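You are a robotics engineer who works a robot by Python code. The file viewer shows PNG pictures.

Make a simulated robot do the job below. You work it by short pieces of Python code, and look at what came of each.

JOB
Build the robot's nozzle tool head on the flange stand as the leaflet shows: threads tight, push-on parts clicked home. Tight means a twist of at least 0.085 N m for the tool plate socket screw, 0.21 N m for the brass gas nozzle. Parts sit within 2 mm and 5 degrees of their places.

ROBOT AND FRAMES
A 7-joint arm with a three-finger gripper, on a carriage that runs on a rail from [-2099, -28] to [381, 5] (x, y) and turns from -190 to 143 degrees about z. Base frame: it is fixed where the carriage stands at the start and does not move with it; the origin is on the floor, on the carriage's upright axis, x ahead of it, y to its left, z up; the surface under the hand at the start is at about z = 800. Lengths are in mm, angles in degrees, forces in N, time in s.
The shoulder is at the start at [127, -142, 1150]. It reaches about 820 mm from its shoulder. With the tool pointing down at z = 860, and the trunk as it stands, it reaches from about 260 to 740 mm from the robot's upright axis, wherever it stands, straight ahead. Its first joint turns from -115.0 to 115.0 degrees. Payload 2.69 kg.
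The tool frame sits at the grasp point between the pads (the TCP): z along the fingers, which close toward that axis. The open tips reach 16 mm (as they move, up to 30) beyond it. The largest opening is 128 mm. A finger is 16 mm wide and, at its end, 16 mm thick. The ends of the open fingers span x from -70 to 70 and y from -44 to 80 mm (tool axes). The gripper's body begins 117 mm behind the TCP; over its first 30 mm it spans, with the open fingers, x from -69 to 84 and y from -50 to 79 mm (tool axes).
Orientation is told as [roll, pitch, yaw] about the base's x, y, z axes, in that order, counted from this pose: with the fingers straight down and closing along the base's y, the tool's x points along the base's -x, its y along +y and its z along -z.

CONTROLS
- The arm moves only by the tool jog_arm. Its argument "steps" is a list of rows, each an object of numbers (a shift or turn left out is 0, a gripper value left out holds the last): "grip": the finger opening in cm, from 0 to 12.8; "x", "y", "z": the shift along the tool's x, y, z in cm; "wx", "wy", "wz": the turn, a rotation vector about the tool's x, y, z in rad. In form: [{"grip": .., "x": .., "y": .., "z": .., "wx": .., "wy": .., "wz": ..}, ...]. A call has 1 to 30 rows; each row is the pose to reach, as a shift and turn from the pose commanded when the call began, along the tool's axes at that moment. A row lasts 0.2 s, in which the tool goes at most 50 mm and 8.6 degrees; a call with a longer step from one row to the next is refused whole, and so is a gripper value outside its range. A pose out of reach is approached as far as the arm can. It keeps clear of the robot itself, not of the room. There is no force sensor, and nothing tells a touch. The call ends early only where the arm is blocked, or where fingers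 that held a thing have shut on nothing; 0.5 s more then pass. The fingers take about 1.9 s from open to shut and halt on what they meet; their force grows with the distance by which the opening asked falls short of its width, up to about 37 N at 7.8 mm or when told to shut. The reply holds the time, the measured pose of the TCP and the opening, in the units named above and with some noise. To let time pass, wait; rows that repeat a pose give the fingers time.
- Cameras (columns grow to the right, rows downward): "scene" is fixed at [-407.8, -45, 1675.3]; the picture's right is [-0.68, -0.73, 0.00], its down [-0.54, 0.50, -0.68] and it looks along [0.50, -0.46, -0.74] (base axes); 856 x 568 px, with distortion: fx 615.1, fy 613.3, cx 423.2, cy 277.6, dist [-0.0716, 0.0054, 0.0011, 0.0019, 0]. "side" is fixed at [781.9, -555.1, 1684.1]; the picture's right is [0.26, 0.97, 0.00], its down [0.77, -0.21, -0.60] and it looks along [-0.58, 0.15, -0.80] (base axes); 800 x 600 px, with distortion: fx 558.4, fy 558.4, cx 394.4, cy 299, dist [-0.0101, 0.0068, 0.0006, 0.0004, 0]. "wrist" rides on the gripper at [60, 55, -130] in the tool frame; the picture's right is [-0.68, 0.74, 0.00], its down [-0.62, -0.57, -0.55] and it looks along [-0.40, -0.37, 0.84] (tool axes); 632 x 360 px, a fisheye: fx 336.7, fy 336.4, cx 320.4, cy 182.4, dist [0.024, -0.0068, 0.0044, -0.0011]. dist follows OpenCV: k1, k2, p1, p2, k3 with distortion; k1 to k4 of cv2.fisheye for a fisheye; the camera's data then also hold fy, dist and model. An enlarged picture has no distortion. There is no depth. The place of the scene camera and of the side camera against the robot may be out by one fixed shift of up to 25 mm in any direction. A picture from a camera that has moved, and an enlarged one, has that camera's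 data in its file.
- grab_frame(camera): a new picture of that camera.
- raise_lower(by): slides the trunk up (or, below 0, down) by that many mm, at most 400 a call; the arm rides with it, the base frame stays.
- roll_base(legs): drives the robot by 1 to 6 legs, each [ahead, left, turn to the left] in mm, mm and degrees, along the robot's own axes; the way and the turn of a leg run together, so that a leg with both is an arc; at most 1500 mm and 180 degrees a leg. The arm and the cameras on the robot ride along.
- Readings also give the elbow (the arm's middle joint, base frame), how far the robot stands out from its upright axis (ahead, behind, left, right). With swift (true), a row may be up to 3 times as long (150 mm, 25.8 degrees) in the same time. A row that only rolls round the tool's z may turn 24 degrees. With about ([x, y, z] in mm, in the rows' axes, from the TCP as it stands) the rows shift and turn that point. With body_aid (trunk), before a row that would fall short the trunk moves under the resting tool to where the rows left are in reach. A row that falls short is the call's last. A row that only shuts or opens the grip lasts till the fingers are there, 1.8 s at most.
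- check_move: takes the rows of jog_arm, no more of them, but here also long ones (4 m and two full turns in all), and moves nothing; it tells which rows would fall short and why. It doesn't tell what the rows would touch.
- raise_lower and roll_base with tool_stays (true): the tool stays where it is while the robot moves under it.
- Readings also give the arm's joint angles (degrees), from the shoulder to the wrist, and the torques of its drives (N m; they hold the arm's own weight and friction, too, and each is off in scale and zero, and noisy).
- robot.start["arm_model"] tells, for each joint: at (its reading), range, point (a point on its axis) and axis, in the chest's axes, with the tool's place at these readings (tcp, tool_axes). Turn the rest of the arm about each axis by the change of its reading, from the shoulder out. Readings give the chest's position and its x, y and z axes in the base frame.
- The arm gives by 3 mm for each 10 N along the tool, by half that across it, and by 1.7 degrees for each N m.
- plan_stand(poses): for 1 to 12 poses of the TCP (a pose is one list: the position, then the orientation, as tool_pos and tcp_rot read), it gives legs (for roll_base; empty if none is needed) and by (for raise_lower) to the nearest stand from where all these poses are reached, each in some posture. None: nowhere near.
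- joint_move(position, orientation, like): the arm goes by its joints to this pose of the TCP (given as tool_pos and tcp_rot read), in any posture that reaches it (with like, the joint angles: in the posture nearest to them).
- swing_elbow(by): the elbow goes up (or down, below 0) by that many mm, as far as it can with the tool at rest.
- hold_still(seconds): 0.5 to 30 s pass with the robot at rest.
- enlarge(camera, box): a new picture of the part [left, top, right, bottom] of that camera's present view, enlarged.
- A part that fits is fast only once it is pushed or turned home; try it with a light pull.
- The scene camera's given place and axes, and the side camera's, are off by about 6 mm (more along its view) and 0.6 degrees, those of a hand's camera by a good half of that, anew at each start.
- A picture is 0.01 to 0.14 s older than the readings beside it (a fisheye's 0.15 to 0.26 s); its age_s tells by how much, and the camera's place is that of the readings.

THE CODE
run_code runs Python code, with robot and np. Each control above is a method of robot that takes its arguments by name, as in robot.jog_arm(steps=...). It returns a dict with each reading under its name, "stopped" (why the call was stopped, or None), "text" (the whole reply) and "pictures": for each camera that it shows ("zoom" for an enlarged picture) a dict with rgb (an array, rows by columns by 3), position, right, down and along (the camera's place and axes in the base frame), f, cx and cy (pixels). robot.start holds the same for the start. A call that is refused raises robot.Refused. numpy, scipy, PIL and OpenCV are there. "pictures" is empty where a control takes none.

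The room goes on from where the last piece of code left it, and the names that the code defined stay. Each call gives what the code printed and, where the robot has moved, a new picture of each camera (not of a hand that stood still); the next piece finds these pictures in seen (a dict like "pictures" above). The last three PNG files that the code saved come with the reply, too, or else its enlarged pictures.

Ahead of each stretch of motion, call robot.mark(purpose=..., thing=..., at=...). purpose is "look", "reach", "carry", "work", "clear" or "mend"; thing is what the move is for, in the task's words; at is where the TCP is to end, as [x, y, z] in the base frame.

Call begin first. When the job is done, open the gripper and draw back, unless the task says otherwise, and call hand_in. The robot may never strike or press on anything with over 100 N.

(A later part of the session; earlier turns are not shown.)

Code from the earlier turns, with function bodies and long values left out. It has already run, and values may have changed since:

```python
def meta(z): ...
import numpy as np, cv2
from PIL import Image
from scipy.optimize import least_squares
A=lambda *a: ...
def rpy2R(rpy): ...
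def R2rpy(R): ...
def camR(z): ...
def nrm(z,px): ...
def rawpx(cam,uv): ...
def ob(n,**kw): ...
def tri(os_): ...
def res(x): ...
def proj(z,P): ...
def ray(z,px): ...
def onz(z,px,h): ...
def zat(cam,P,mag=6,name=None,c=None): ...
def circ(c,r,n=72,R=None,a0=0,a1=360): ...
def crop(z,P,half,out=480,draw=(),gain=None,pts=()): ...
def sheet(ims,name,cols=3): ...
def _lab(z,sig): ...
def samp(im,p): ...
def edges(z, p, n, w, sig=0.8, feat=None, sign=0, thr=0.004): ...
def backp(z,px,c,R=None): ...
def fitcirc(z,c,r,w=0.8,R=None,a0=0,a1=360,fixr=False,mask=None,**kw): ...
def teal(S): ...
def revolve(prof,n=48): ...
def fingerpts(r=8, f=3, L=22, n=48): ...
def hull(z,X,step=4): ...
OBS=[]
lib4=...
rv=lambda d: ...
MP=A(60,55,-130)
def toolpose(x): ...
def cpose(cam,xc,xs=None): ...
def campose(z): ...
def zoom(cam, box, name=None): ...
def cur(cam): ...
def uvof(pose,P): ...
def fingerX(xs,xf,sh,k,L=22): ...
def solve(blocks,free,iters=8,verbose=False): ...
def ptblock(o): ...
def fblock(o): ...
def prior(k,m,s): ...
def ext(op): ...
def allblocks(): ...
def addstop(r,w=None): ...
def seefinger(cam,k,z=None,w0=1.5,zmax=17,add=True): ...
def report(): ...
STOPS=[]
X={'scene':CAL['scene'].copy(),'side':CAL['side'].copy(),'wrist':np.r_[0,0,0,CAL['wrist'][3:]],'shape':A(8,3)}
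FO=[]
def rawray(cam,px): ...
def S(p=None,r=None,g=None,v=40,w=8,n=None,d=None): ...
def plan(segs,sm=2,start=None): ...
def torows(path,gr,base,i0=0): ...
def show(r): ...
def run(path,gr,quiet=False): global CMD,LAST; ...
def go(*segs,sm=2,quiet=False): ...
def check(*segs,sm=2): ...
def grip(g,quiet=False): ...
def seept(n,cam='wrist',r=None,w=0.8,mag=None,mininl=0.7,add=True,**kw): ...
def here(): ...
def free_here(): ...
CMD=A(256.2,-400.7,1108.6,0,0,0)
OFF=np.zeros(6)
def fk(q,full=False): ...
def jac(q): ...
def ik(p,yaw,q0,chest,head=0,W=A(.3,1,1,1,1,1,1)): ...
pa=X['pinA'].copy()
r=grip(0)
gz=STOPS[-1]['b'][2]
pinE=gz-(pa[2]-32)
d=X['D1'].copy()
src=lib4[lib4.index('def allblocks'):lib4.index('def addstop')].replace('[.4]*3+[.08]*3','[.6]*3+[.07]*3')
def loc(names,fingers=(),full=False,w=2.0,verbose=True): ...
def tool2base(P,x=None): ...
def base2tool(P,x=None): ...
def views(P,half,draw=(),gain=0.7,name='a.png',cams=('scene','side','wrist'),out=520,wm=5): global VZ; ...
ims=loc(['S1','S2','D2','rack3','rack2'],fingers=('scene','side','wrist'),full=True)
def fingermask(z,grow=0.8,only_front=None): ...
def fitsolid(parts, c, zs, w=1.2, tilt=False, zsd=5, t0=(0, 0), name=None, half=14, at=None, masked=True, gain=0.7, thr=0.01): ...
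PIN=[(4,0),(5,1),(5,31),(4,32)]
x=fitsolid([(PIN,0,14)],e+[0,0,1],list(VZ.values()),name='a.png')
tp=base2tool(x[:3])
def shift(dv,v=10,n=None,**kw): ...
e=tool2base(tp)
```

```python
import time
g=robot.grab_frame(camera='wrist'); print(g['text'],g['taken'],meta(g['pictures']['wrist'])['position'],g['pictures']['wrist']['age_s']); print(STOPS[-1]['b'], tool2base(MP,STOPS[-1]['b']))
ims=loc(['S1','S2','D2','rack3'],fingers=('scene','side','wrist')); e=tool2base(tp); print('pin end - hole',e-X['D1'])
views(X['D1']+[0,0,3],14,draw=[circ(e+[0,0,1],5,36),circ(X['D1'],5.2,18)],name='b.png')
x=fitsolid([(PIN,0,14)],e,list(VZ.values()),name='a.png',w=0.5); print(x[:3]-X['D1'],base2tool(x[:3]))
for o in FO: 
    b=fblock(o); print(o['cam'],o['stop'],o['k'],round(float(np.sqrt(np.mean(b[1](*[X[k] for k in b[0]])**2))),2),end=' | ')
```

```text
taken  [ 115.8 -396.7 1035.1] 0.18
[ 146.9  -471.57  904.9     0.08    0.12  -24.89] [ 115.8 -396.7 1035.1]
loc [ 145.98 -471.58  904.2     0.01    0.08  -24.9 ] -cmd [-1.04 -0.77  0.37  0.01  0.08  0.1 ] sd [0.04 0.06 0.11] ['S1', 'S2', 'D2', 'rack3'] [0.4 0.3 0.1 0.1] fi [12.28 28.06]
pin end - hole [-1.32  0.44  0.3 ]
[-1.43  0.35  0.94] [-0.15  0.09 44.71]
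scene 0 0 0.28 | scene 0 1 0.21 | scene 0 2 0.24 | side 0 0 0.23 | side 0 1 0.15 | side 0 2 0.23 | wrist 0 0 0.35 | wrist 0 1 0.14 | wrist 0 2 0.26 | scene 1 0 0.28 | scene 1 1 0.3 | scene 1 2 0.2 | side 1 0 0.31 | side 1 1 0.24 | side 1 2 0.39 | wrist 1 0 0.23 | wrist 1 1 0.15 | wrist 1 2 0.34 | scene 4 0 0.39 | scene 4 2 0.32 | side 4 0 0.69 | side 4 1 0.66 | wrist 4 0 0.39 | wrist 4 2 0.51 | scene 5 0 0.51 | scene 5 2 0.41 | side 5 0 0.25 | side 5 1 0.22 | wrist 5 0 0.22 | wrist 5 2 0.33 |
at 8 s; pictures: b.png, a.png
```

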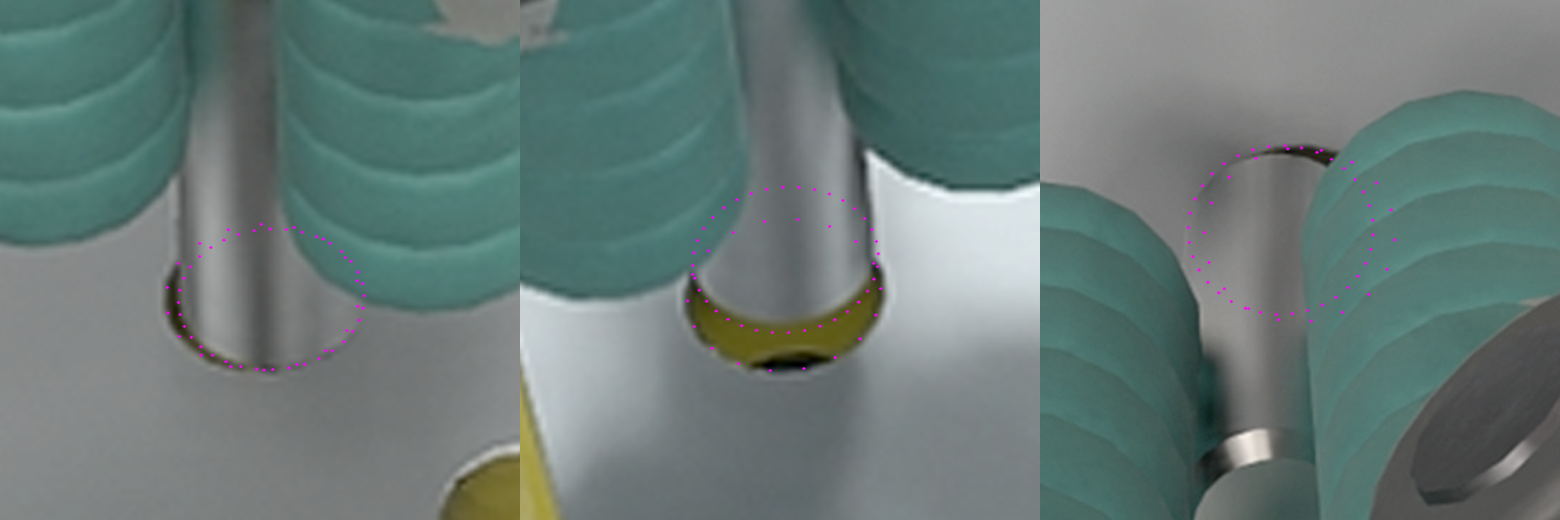

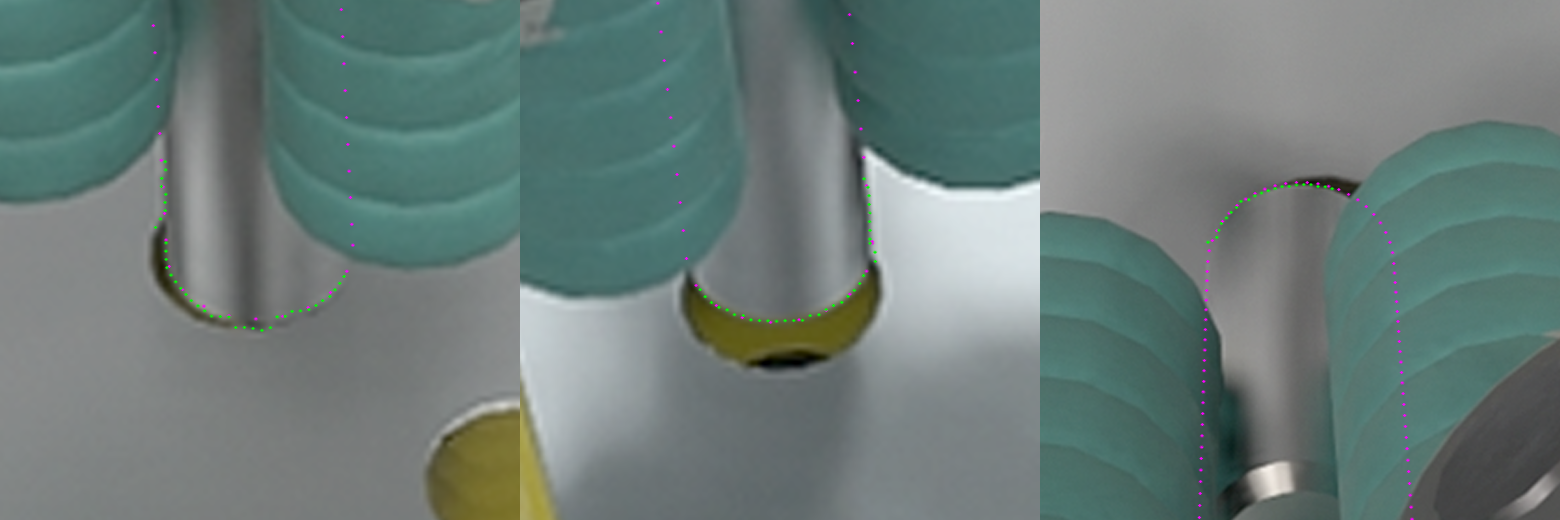

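```python
FO[:]=[o for o in FO if not(o['stop']==4 and o['cam']!='wrist')]
def go(*segs,sm=2,quiet=False,hold=1):
    path,gr=plan(segs,sm); return run(np.vstack([path]+[path[-1:]]*hold),gr,quiet=quiet)
tp=base2tool(x[:3]); dv=X['D1']-x[:3]
go(S(d=[dv[0],dv[1],-0.4],n=1),S(d=[0,0,-5],n=3),sm=1)
loc(['S1','S2','D2','rack3']); e=tool2base(tp); print('pin end - hole',e-X['D1'])
views(X['D1']+[0,0,10],22,draw=[circ(e+[0,0,31],5,36),circ(X['D1'],5.2,18)],name='b.png')
```

```text
t 9.2 pos [148.9, -471.7, 899.7] [-0.2, 0.1, -25.0] cmd [ 148.45 -471.15  898.43    0.      0.    -25.  ] open 9.9 
   q [71.1, 12.1, 36.6, 119.8, -7.4, 27.2, -64.6] tq [-0.93, -0.73, -10.99, -3.03, 0.12, 0.56, -0.01] chest 1169.8 
loc [ 147.79 -471.57  898.86   -0.18    0.09  -24.94] -cmd [-0.66 -0.42  0.43 -0.18  0.09  0.06] sd [0.04 0.08 0.16] ['S1', 'S2', 'D2', 'rack3'] [0.1 0.2 0.1 0.1] fi [12.95 27.89]
pin end - hole [ 0.32  0.22 -4.41]
at 9 s; pictures: scene, wrist, side, b.png
```

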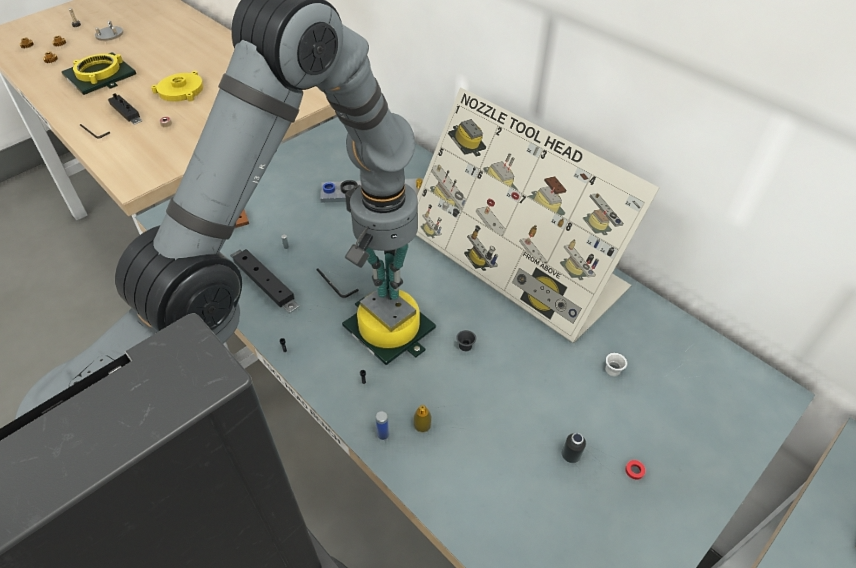

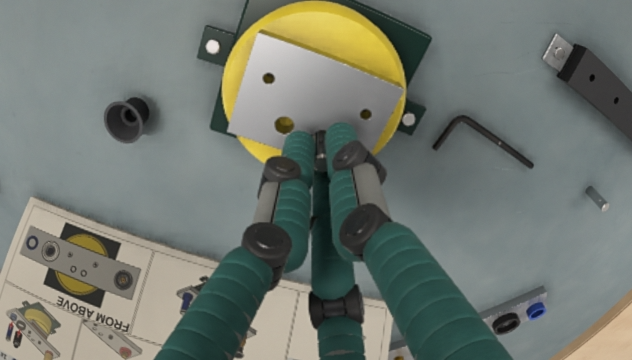

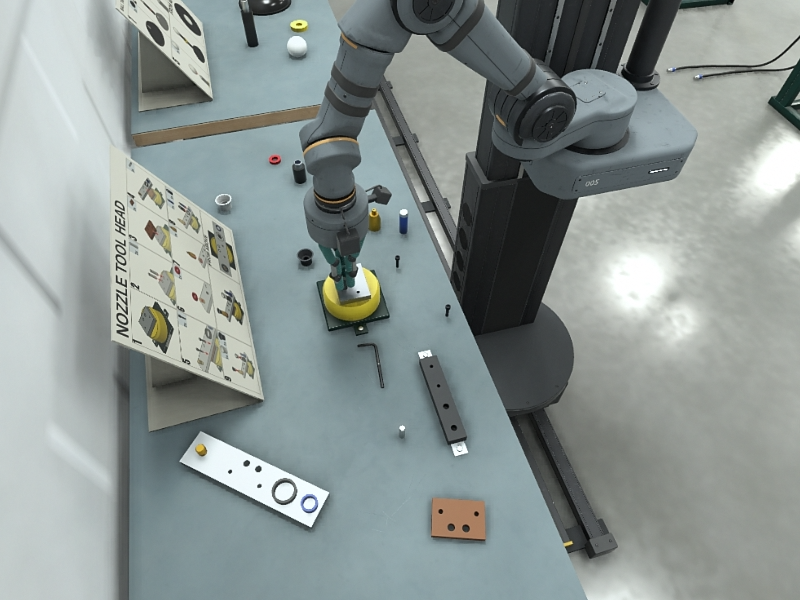

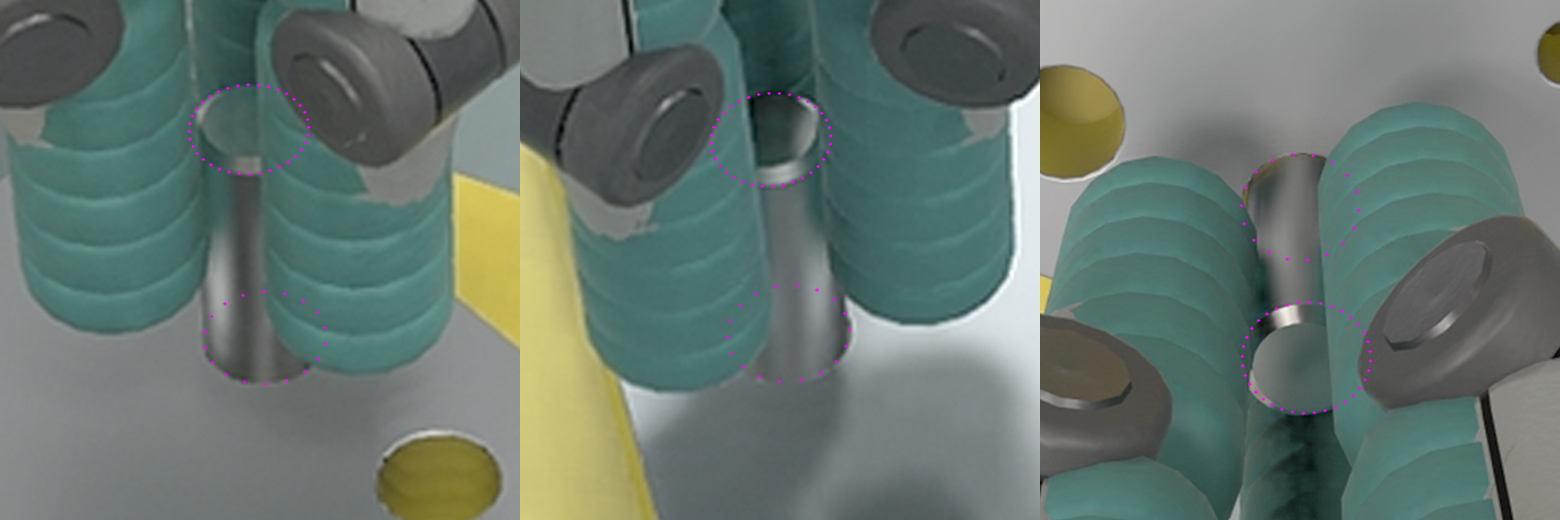

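```python
def force(ref,r=None):
    r=r or LAST; J=jac(r['joint angles']); dt=np.array(r['joint torques'])-np.array(STOPS[ref]['r']['joint torques'])
    w=1/A(.3,.3,.3,.25,.07,.07,.07); M=(J[:3].T/1000)*w[:,None]; F=np.linalg.lstsq(M,-dt*w,rcond=None)[0]
    return np.array(r['chest axes']).T@F
robot.mark(purpose='work',thing='dowel pin',at=[147.5,-471.9,892.])
go(S(d=[-0.2,0,-10],n=4),sm=1)
loc(['S1','S2','D2','rack3']); e=tool2base(tp); print('pin end - hole',e-X['D1'],'F',force(5))
views(X['D1']+[0,0,10],22,draw=[circ(e+[0,0,31],5,36),circ(X['D1'],5.2,18)],name='b.png')
```

```text
t 10.5 pos [147.9, -471.4, 892.2] [-0.2, -0.1, -24.9] cmd [ 148.25 -471.15  888.43    0.      0.    -25.  ] open 9.9 
   q [71.1, 12.3, 37.9, 119.9, -6.5, 25.4, -64.8] tq [0.61, 0.1, -9.12, -2.05, -0.04, 0.57, -0.14] chest 1170.0 
loc [ 147.68 -471.48  891.01   -0.21   -0.09  -24.91] -cmd [-0.57 -0.34  2.58 -0.21 -0.09  0.09] sd [0.04 0.08 0.15] ['S1', 'S2', 'D2', 'rack3'] [0.3 0.2 0.2 0.1] fi [12.95 27.89]
pin end - hole [  0.32   0.23 -12.25] F [ 1.11 -2.45  6.36]
at 11 s; pictures: scene, wrist, side, b.png
```

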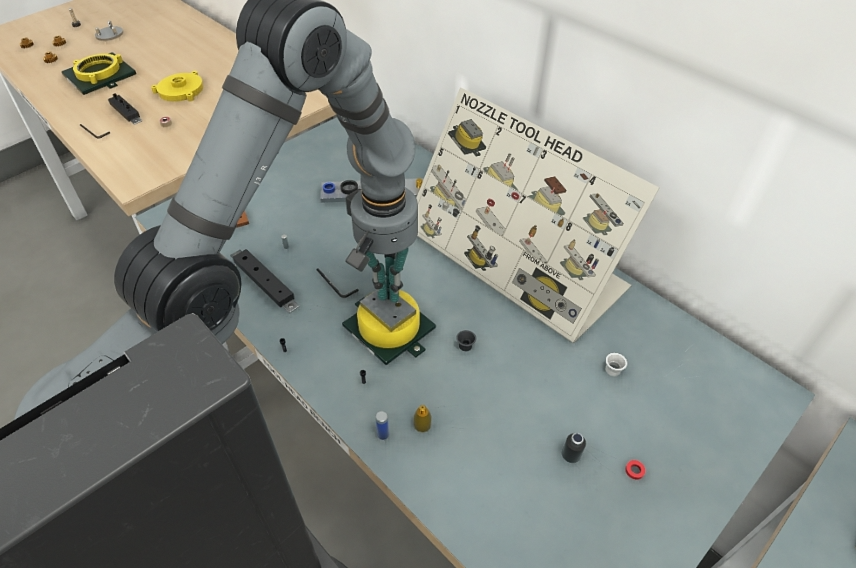

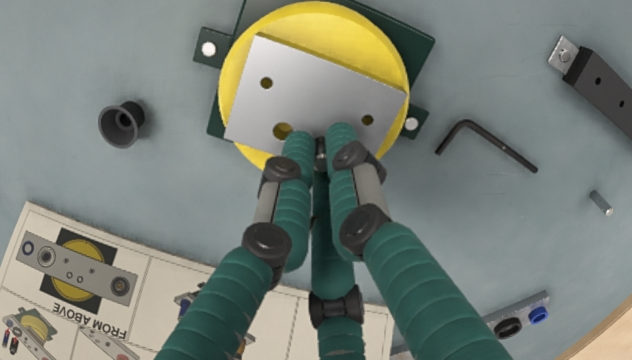

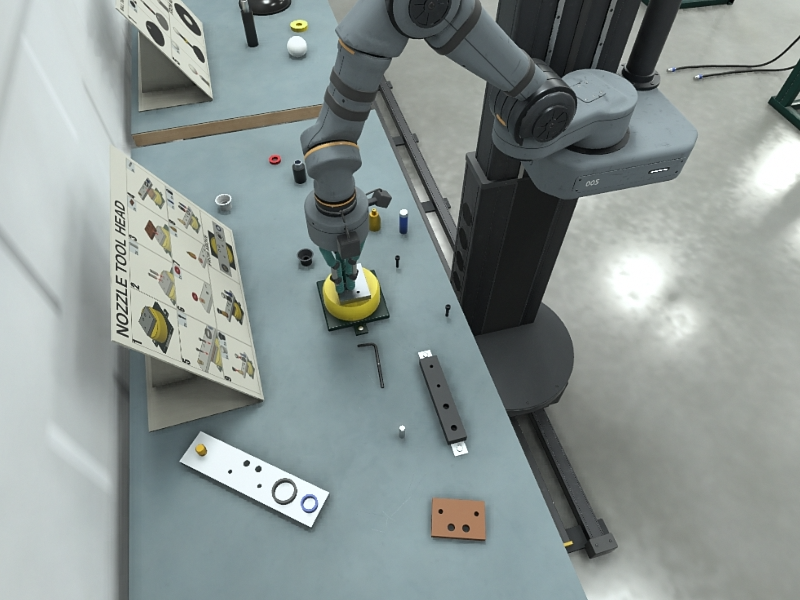

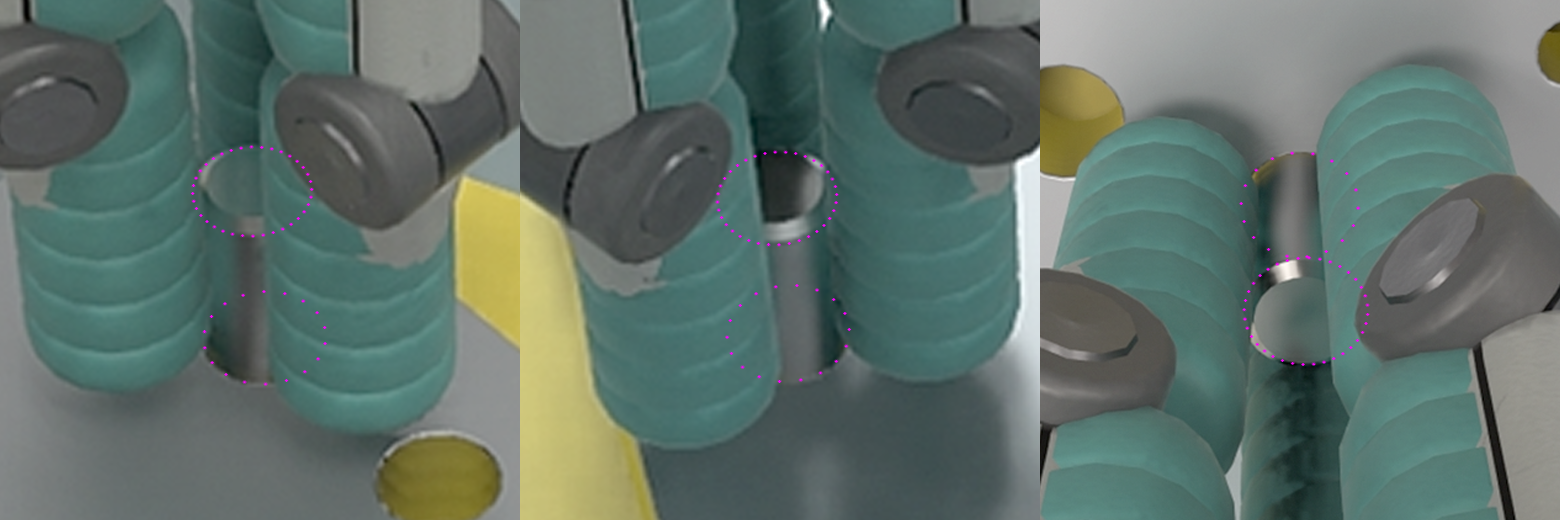

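```python
go(S(d=[0,-0.2,-4],n=2),sm=1)
loc(['S1','S2','rack3','rack2']); e=tool2base(tp); print('pin end - hole',e-X['D1'],'F',force(5))
views(X['D1']+[0,0,10],22,draw=[circ(e+[0,0,31],5,36),circ(X['D1'],5.2,18)],name='b.png')
```

```text
t 11.4 pos [148.0, -471.4, 892.1] [-0.2, -0.1, -24.9] cmd [ 148.25 -471.35  884.43    0.      0.    -25.  ] open 9.9 
   q [71.1, 12.3, 38.2, 119.6, -6.7, 25.6, -64.6] tq [-0.07, -0.14, -6.44, -1.45, -0.07, 0.0, -0.05] chest 1170.3 
loc [ 147.66 -471.49  890.89   -0.21   -0.08  -24.97] -cmd [-0.59 -0.14  6.45 -0.21 -0.08  0.03] sd [0.04 0.08 0.17] ['S1', 'S2', 'rack3', 'rack2'] [0.2 0.2 0.1 0.1] fi [12.95 27.89]
pin end - hole [  0.29   0.22 -12.38] F [ 0.19 -0.29 17.09]
at 11 s; pictures: scene, wrist, side, b.png
```

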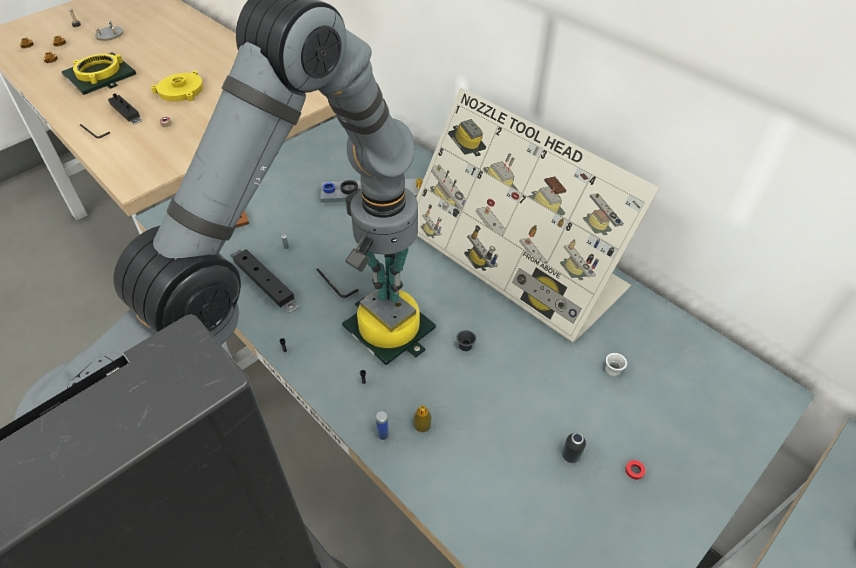

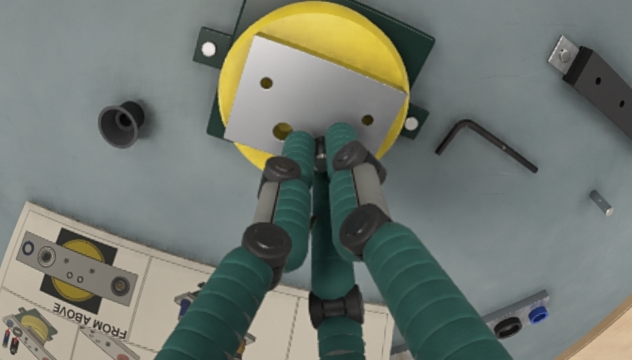

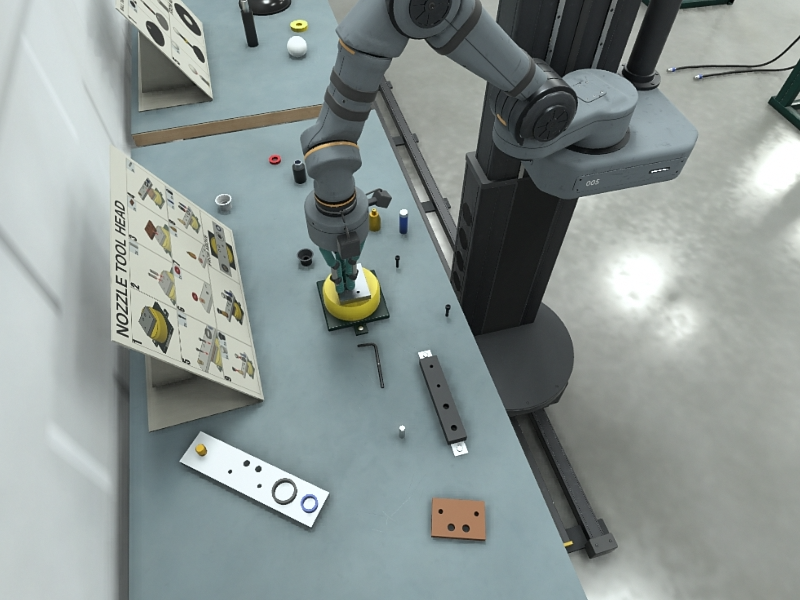

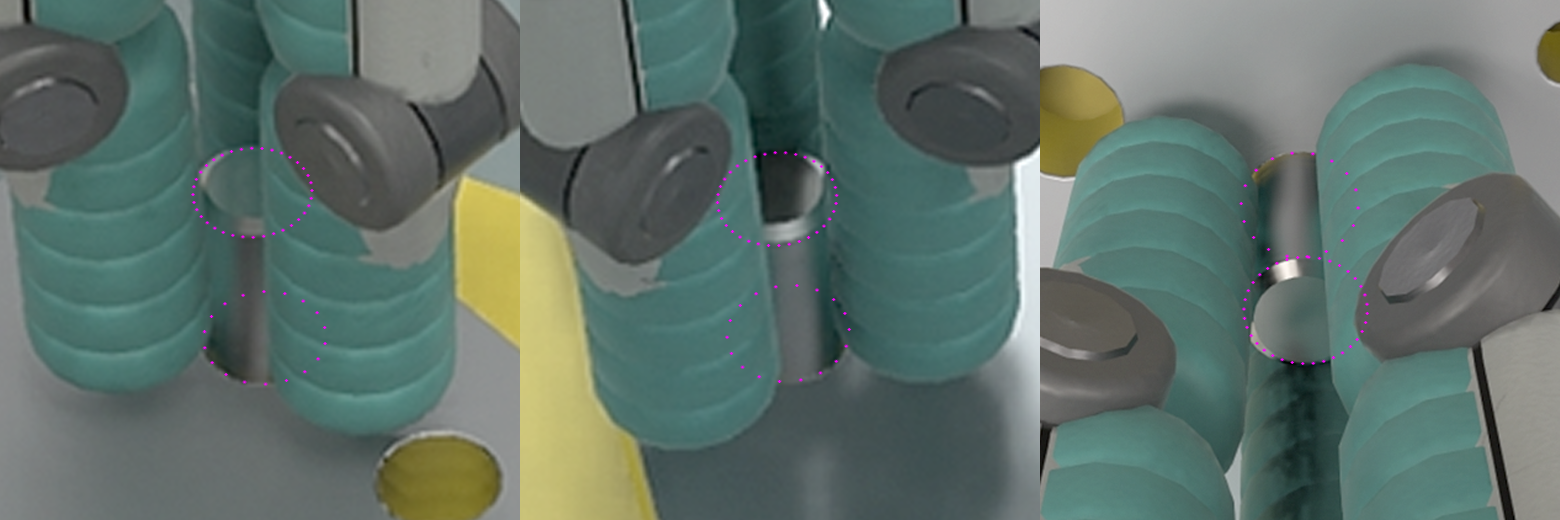

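```python
go(S(d=[0,0,7.3],n=2),sm=1)
loc(['S1','S2','rack3','rack2']); e=tool2base(tp); print('pin end - hole',e-X['D1'],'F',force(5))
```

```text
t 12.3 pos [148.0, -471.6, 892.2] [0.0, 0.1, -25.0] cmd [ 148.25 -471.35  891.73    0.      0.    -25.  ] open 9.9 
   q [71.1, 12.3, 37.9, 119.7, -6.8, 26.0, -64.8] tq [-0.22, -0.26, -11.38, -3.32, -0.12, 0.33, -0.02] chest 1168.7 
loc [ 147.67 -471.63  890.98    0.01    0.09  -24.95] -cmd [-0.58 -0.28 -0.75  0.01  0.09  0.05] sd [0.04 0.08 0.17] ['S1', 'S2', 'rack3', 'rack2'] [0.2 0.2 0.1 0.1] fi [12.95 27.89]
pin end - hole [  0.25   0.29 -12.29] F [ 0.3  -1.5   0.28]
at 12 s; pictures: scene, wrist, side, 270_zoom.png, 271_zoom.png, 272_zoom.png
```

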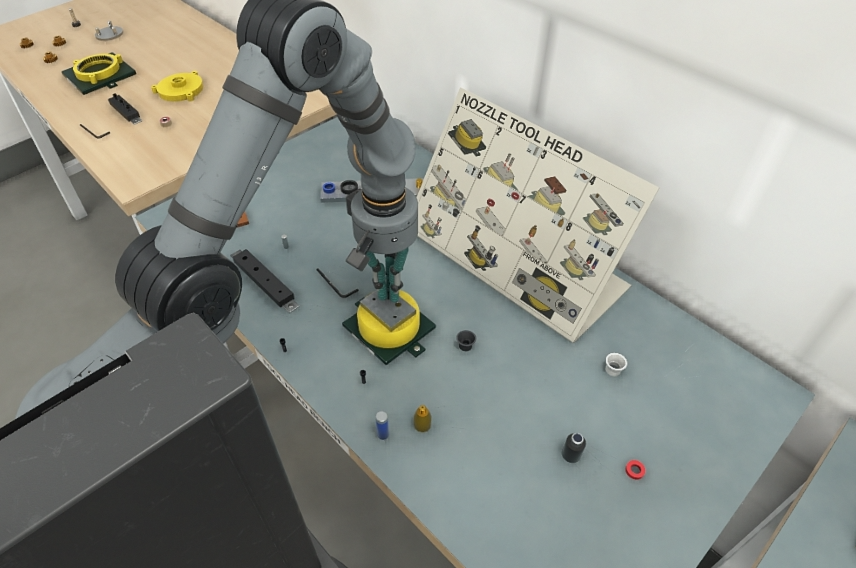

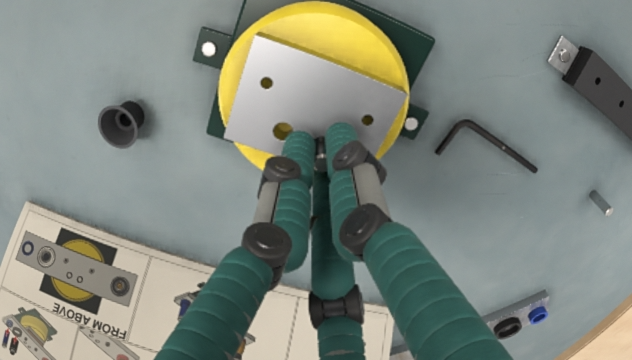

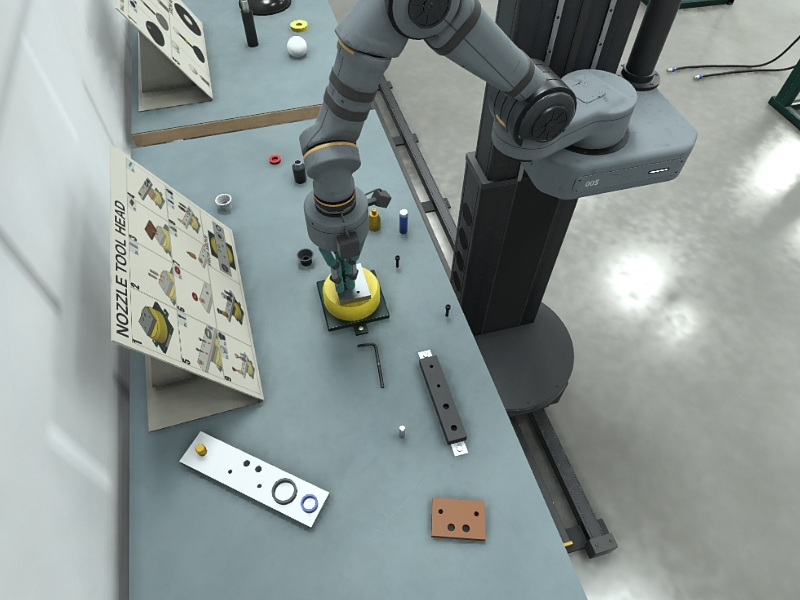

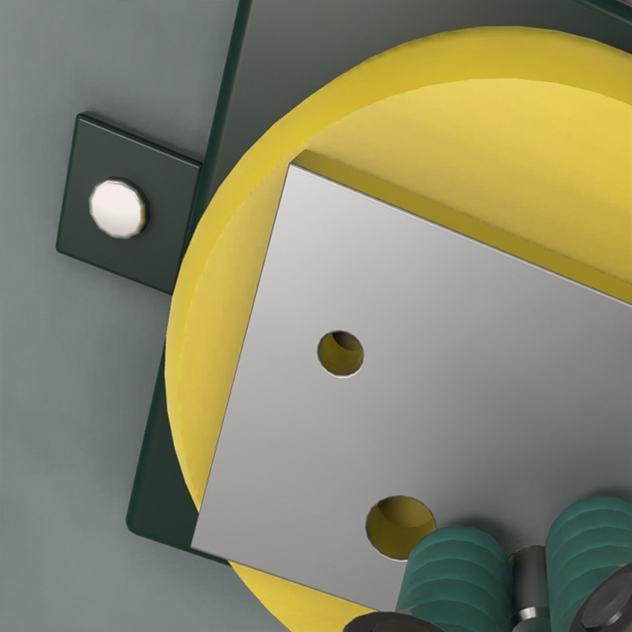

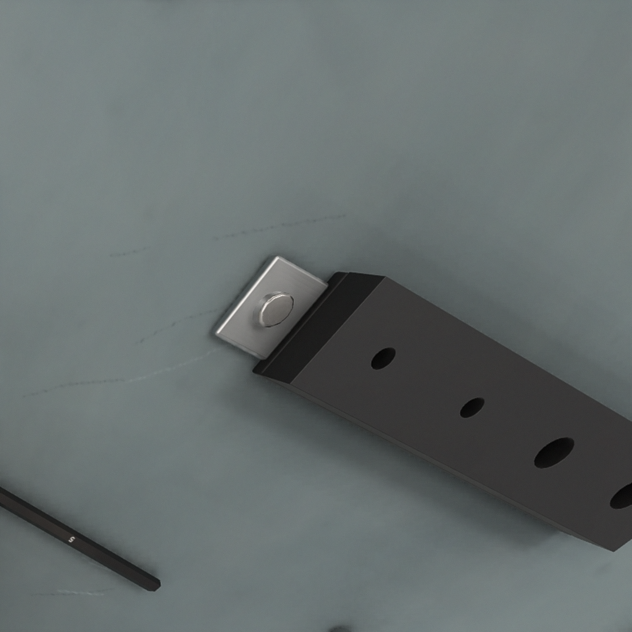

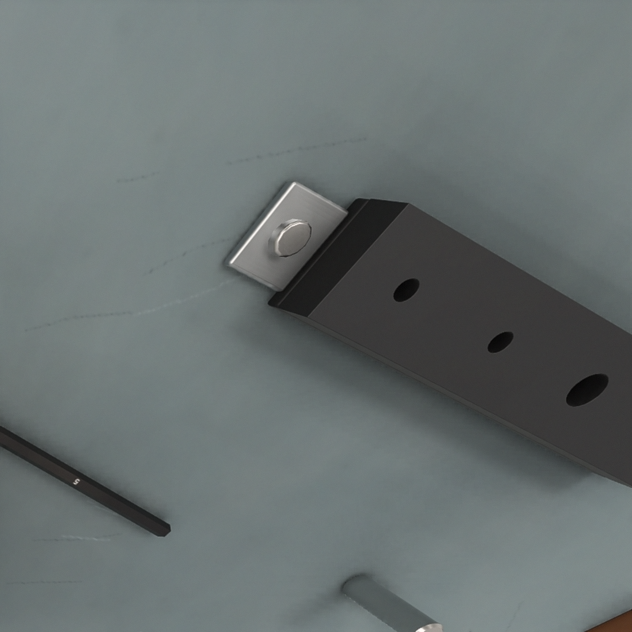

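```python
def mark(p,t,at): robot.mark(purpose=p,thing=t,at=[round(float(v),1) for v in at[:3]])
def blank(): Image.fromarray(np.zeros((8,8,3),np.uint8)).save('n.png')
CMD_D1=CMD.copy()
mark('clear','dowel pin',here()[:3]+[0,0,40])
grip(26)
OFF[:]=0; OFF[2]=0.3
pb=X['pinB'].copy(); mark('reach','second dowel pin',[pb[0],pb[1],844])
go(S(d=[0,0,40],v=18),S([pb[0]-60,pb[1]-7,925],v=45),S([pb[0],pb[1],885],v=35),S([pb[0],pb[1],844],v=15))
ims=loc(['rack0','rack1','rack2','rack3','sp3','sp2','sp0','S1','pl1'],fingers=('scene','side','wrist'),full=True)
P=X['pinB']; views(P-[0,0,10],22,draw=[circ(P-[0,0,1],5,24),circ(P-[0,0,31],5,24)]); print('pin in tool',base2tool(P))
```

```text
t 13.1 pos [147.6, -470.5, 893.7] [0.0, 0.1, -25.0] cmd [ 148.25 -471.35  891.73    0.      0.    -25.  ] open 25.5 
   q [71.1, 12.3, 37.8, 119.9, -6.8, 25.8, -64.8] tq [0.2, -0.03, -11.7, -3.87, -0.06, 0.04, -0.08] chest 1168.9 
t 16.3 pos [429.6, -437.0, 844.5] [0.0, 0.1, -25.0] cmd [ 430.21 -437.82  843.7     0.      0.    -25.  ] open 25.5 
   q [47.1, 3.7, 56.7, 89.8, -10.1, 39.0, -35.7] tq [-0.24, 0.0, -15.58, -4.36, 0.02, -0.11, -0.02] chest 1168.9 
scene [ 9.67  6.35 -9.48  0.    0.16 -0.22] px rms 0.38 max 1.49
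side [ 5.34  4.24 -7.41  0.1   0.26 -0.21] px rms 0.24 max 0.56
wrist [ 0.82 -1.37  4.21 -0.18  0.12  0.1 ] px rms 0.26 max 1.07
loc [ 429.79 -437.94  842.81    0.04    0.08  -24.98] -cmd [-0.43 -0.11 -0.89  0.04  0.08  0.02] sd [0.43 0.25 0.29] ['rack0', 'sp3', 'sp2', 'sp0', 'pl1'] [0.1 0.1 0.1 0.  0. ] fi [20.69 29.55]
pin in tool [-0.61 -0.05 11.35]
at 16 s; pictures: scene, wrist, side, a.png
```

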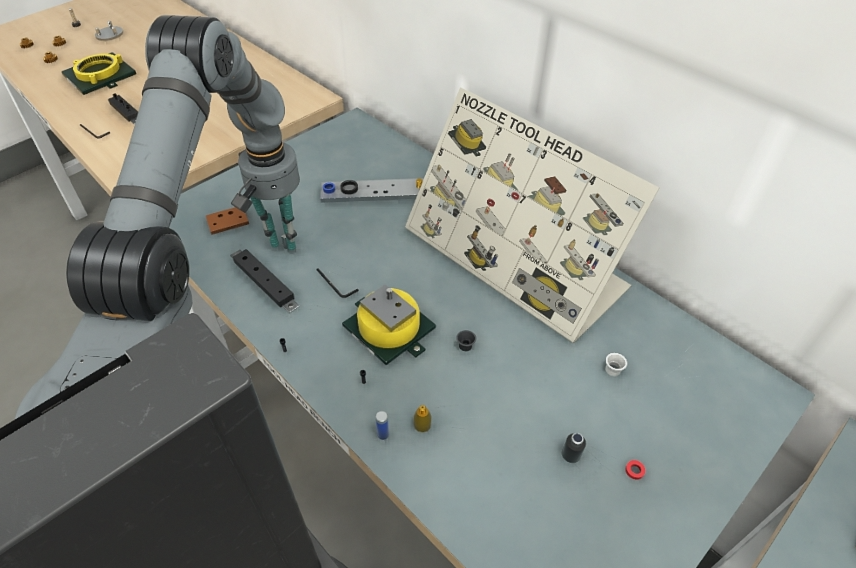

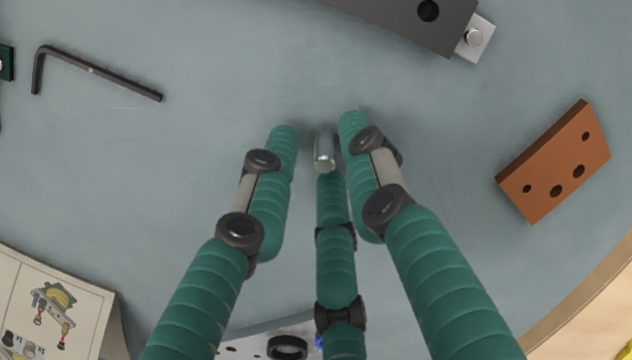

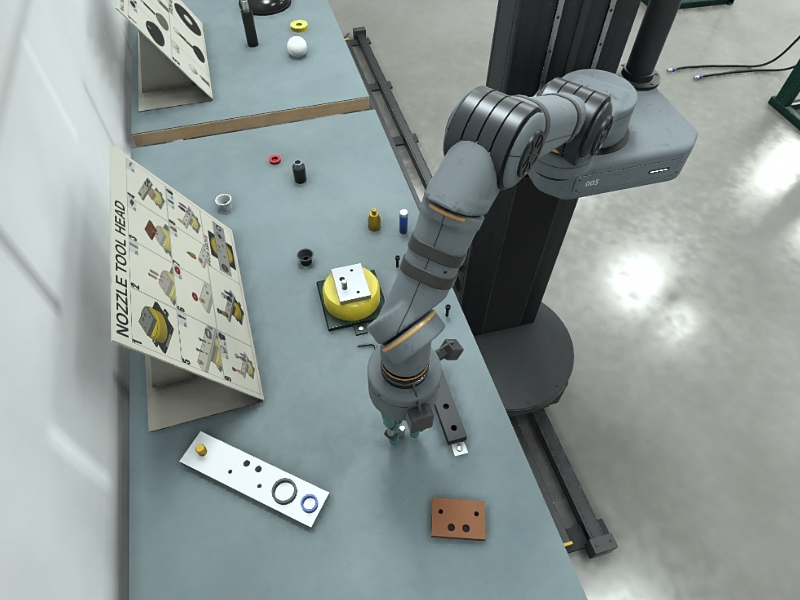

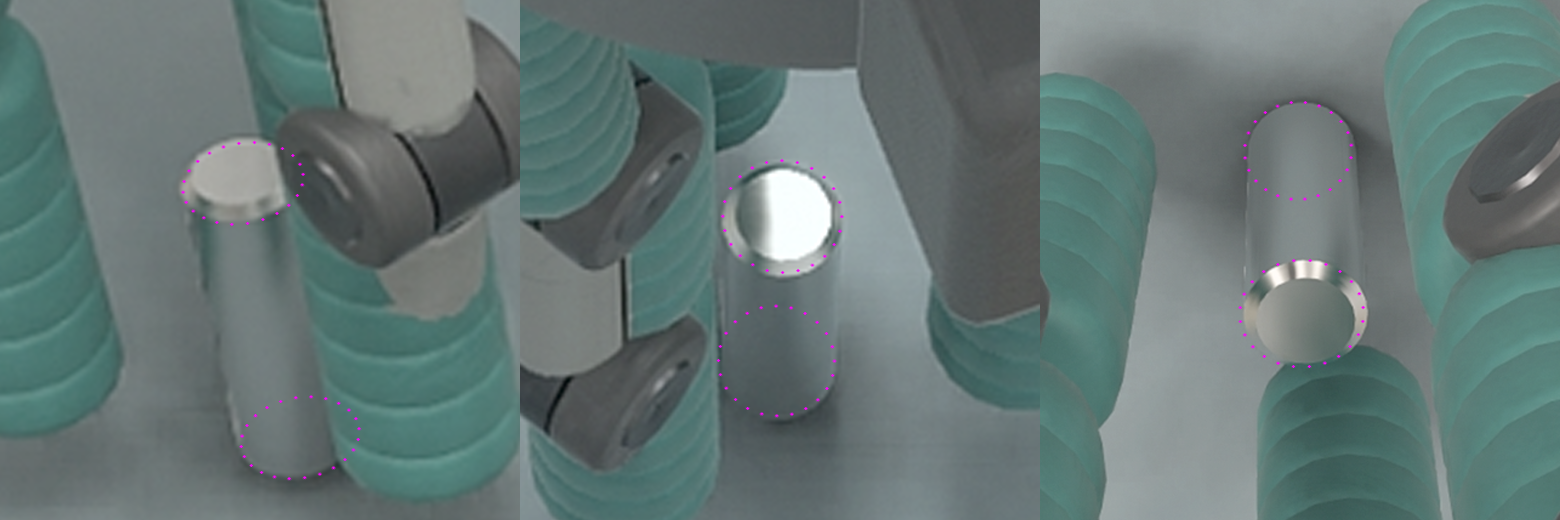

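```python
def closeat(dv,g=0):
    q=CMD.copy(); q[:len(dv)]+=dv; return run(np.array([q,q]),{1:g})
r=closeat([0.75,-0.3,1.3]); assert 6<r['opening']<11
OFF[:3]=[-0.6,-0.4,-0.6]
d=X['D2'].copy(); pinE=44.7; mark('carry','second dowel pin',d+[0,0,pinE-12])
go(S(d=[0,0,25],v=20),S([d[0]+110,d[1]+10,d[2]+pinE+38],v=45),S([d[0],d[1],d[2]+pinE+36],v=35),S([d[0],d[1],d[2]+pinE+2.5],v=10),hold=2)
ims=loc(['S1','S2','rack3','rack2'],fingers=('scene','side','wrist'))
e=tool2base([0,0,pinE]); views(d+[0,0,3],14)
x=fitsolid([(PIN,0,14)],e,list(VZ.values()),name='a.png',w=1.0); tp=base2tool(x[:3]); print(x[:3]-d,tp); ref=len(STOPS)-1
```

```text
t 17.4 pos [431.6, -439.6, 844.2] [0.0, 0.1, -25.0] cmd [ 430.96 -438.12  845.      0.      0.    -25.  ] open 9.4 
   q [47.1, 3.6, 56.5, 89.6, -10.3, 39.5, -35.8] tq [0.13, 0.06, -15.12, -4.66, -0.03, -0.02, -0.08] chest 1168.9 
t 20.9 pos [128.1, -473.8, 907.0] [0.0, 0.1, -25.0] cmd [ 126.83 -472.01  907.14    0.      0.    -25.  ] open 9.4 
   q [71.3, 15.6, 35.3, 119.6, -7.6, 29.1, -69.0] tq [0.18, 0.07, -12.13, -3.64, 0.0, 0.0, -0.11] chest 1168.9 
loc [ 128.09 -473.32  906.58    0.08    0.19  -24.98] -cmd [ 1.25 -1.3  -0.56  0.08  0.19  0.02] sd [0.05 0.06 0.12] ['S1', 'S2', 'rack3', 'rack2'] [0.4 0.5 0.1 0.1] fi [12.25 27.76]
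[ 1.74 -0.96  2.54] [-0.07 -0.16 44.7 ]
at 21 s; pictures: scene, wrist, side, a.png
```

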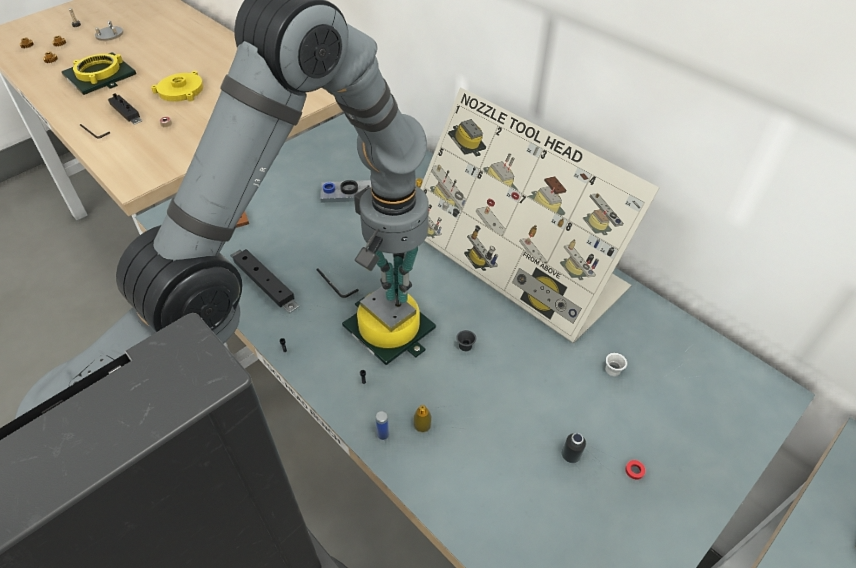

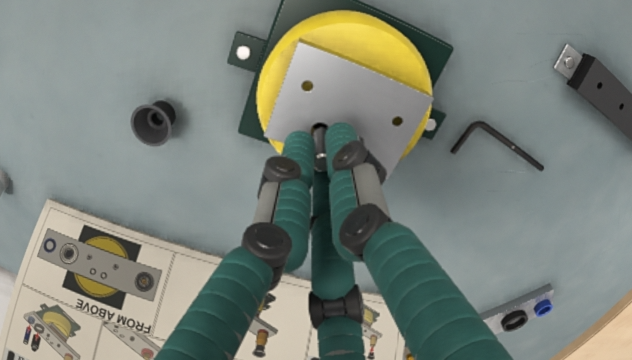

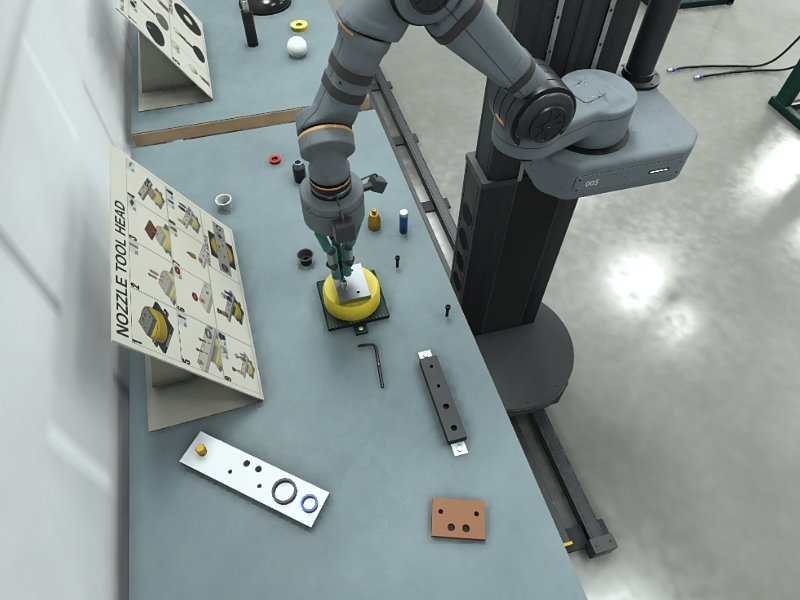

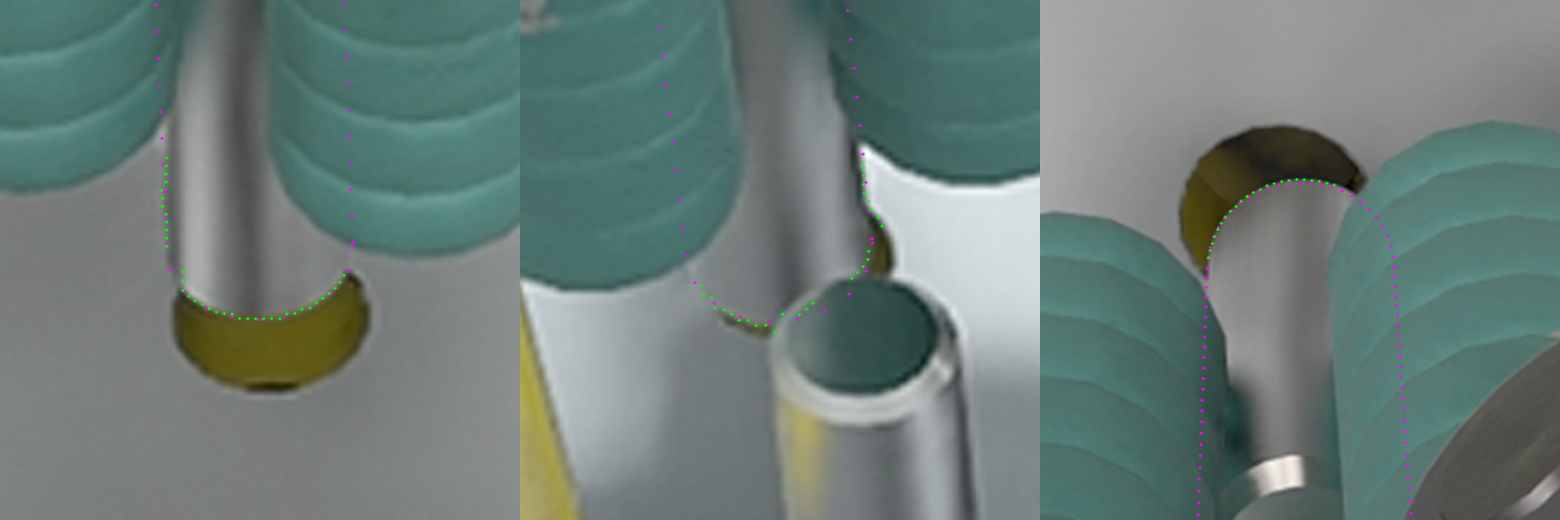

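```python
LM=['S1','S2','rack3','rack2']
shift(d+[0,0,1.0]-x[:3],n=1)
loc(LM); e=tool2base(tp); err=e-d; print('pin end - hole',err)
if np.hypot(*err[:2])<0.8:
    mark('work','second dowel pin',d+[0,0,pinE-12])
    go(S(d=[-err[0],-err[1],-err[2]],n=1),S(d=[0,0,-4],n=2),sm=1)
    loc(LM); e=tool2base(tp); print('pin end - hole',e-d,'F',force(ref))
    if (e-d)[2]<-3:
        go(S(d=[0,0,-13.5],n=5),sm=1)
        loc(LM); e=tool2base(tp); print('pin end - hole',e-d,'F',force(ref))
views(d+[0,0,10],22,draw=[circ(e+[0,0,31],5,36),circ(d,5.2,18)],name='b.png')
```

```text
t 21.7 pos [124.8, -473.0, 906.1] [0.0, 0.1, -25.0] cmd [ 125.1  -471.05  905.6     0.      0.    -25.  ] open 9.4 
   q [71.5, 15.8, 35.3, 120.2, -7.4, 28.4, -69.3] tq [0.34, 0.46, -12.03, -3.71, -0.02, -0.04, -0.1] chest 1168.9 
loc [ 125.48 -472.31  905.63    0.05    0.13  -25.01] -cmd [ 0.38 -1.26  0.03  0.05  0.13 -0.01] sd [0.06 0.09 0.21] ['S1', 'S2', 'rack3', 'rack2'] [0.2 0.1 0.1 0.1] fi [12.7  27.83]
pin end - hole [-0.84  0.    1.59]
at 22 s; pictures: scene, wrist, side, b.png
```

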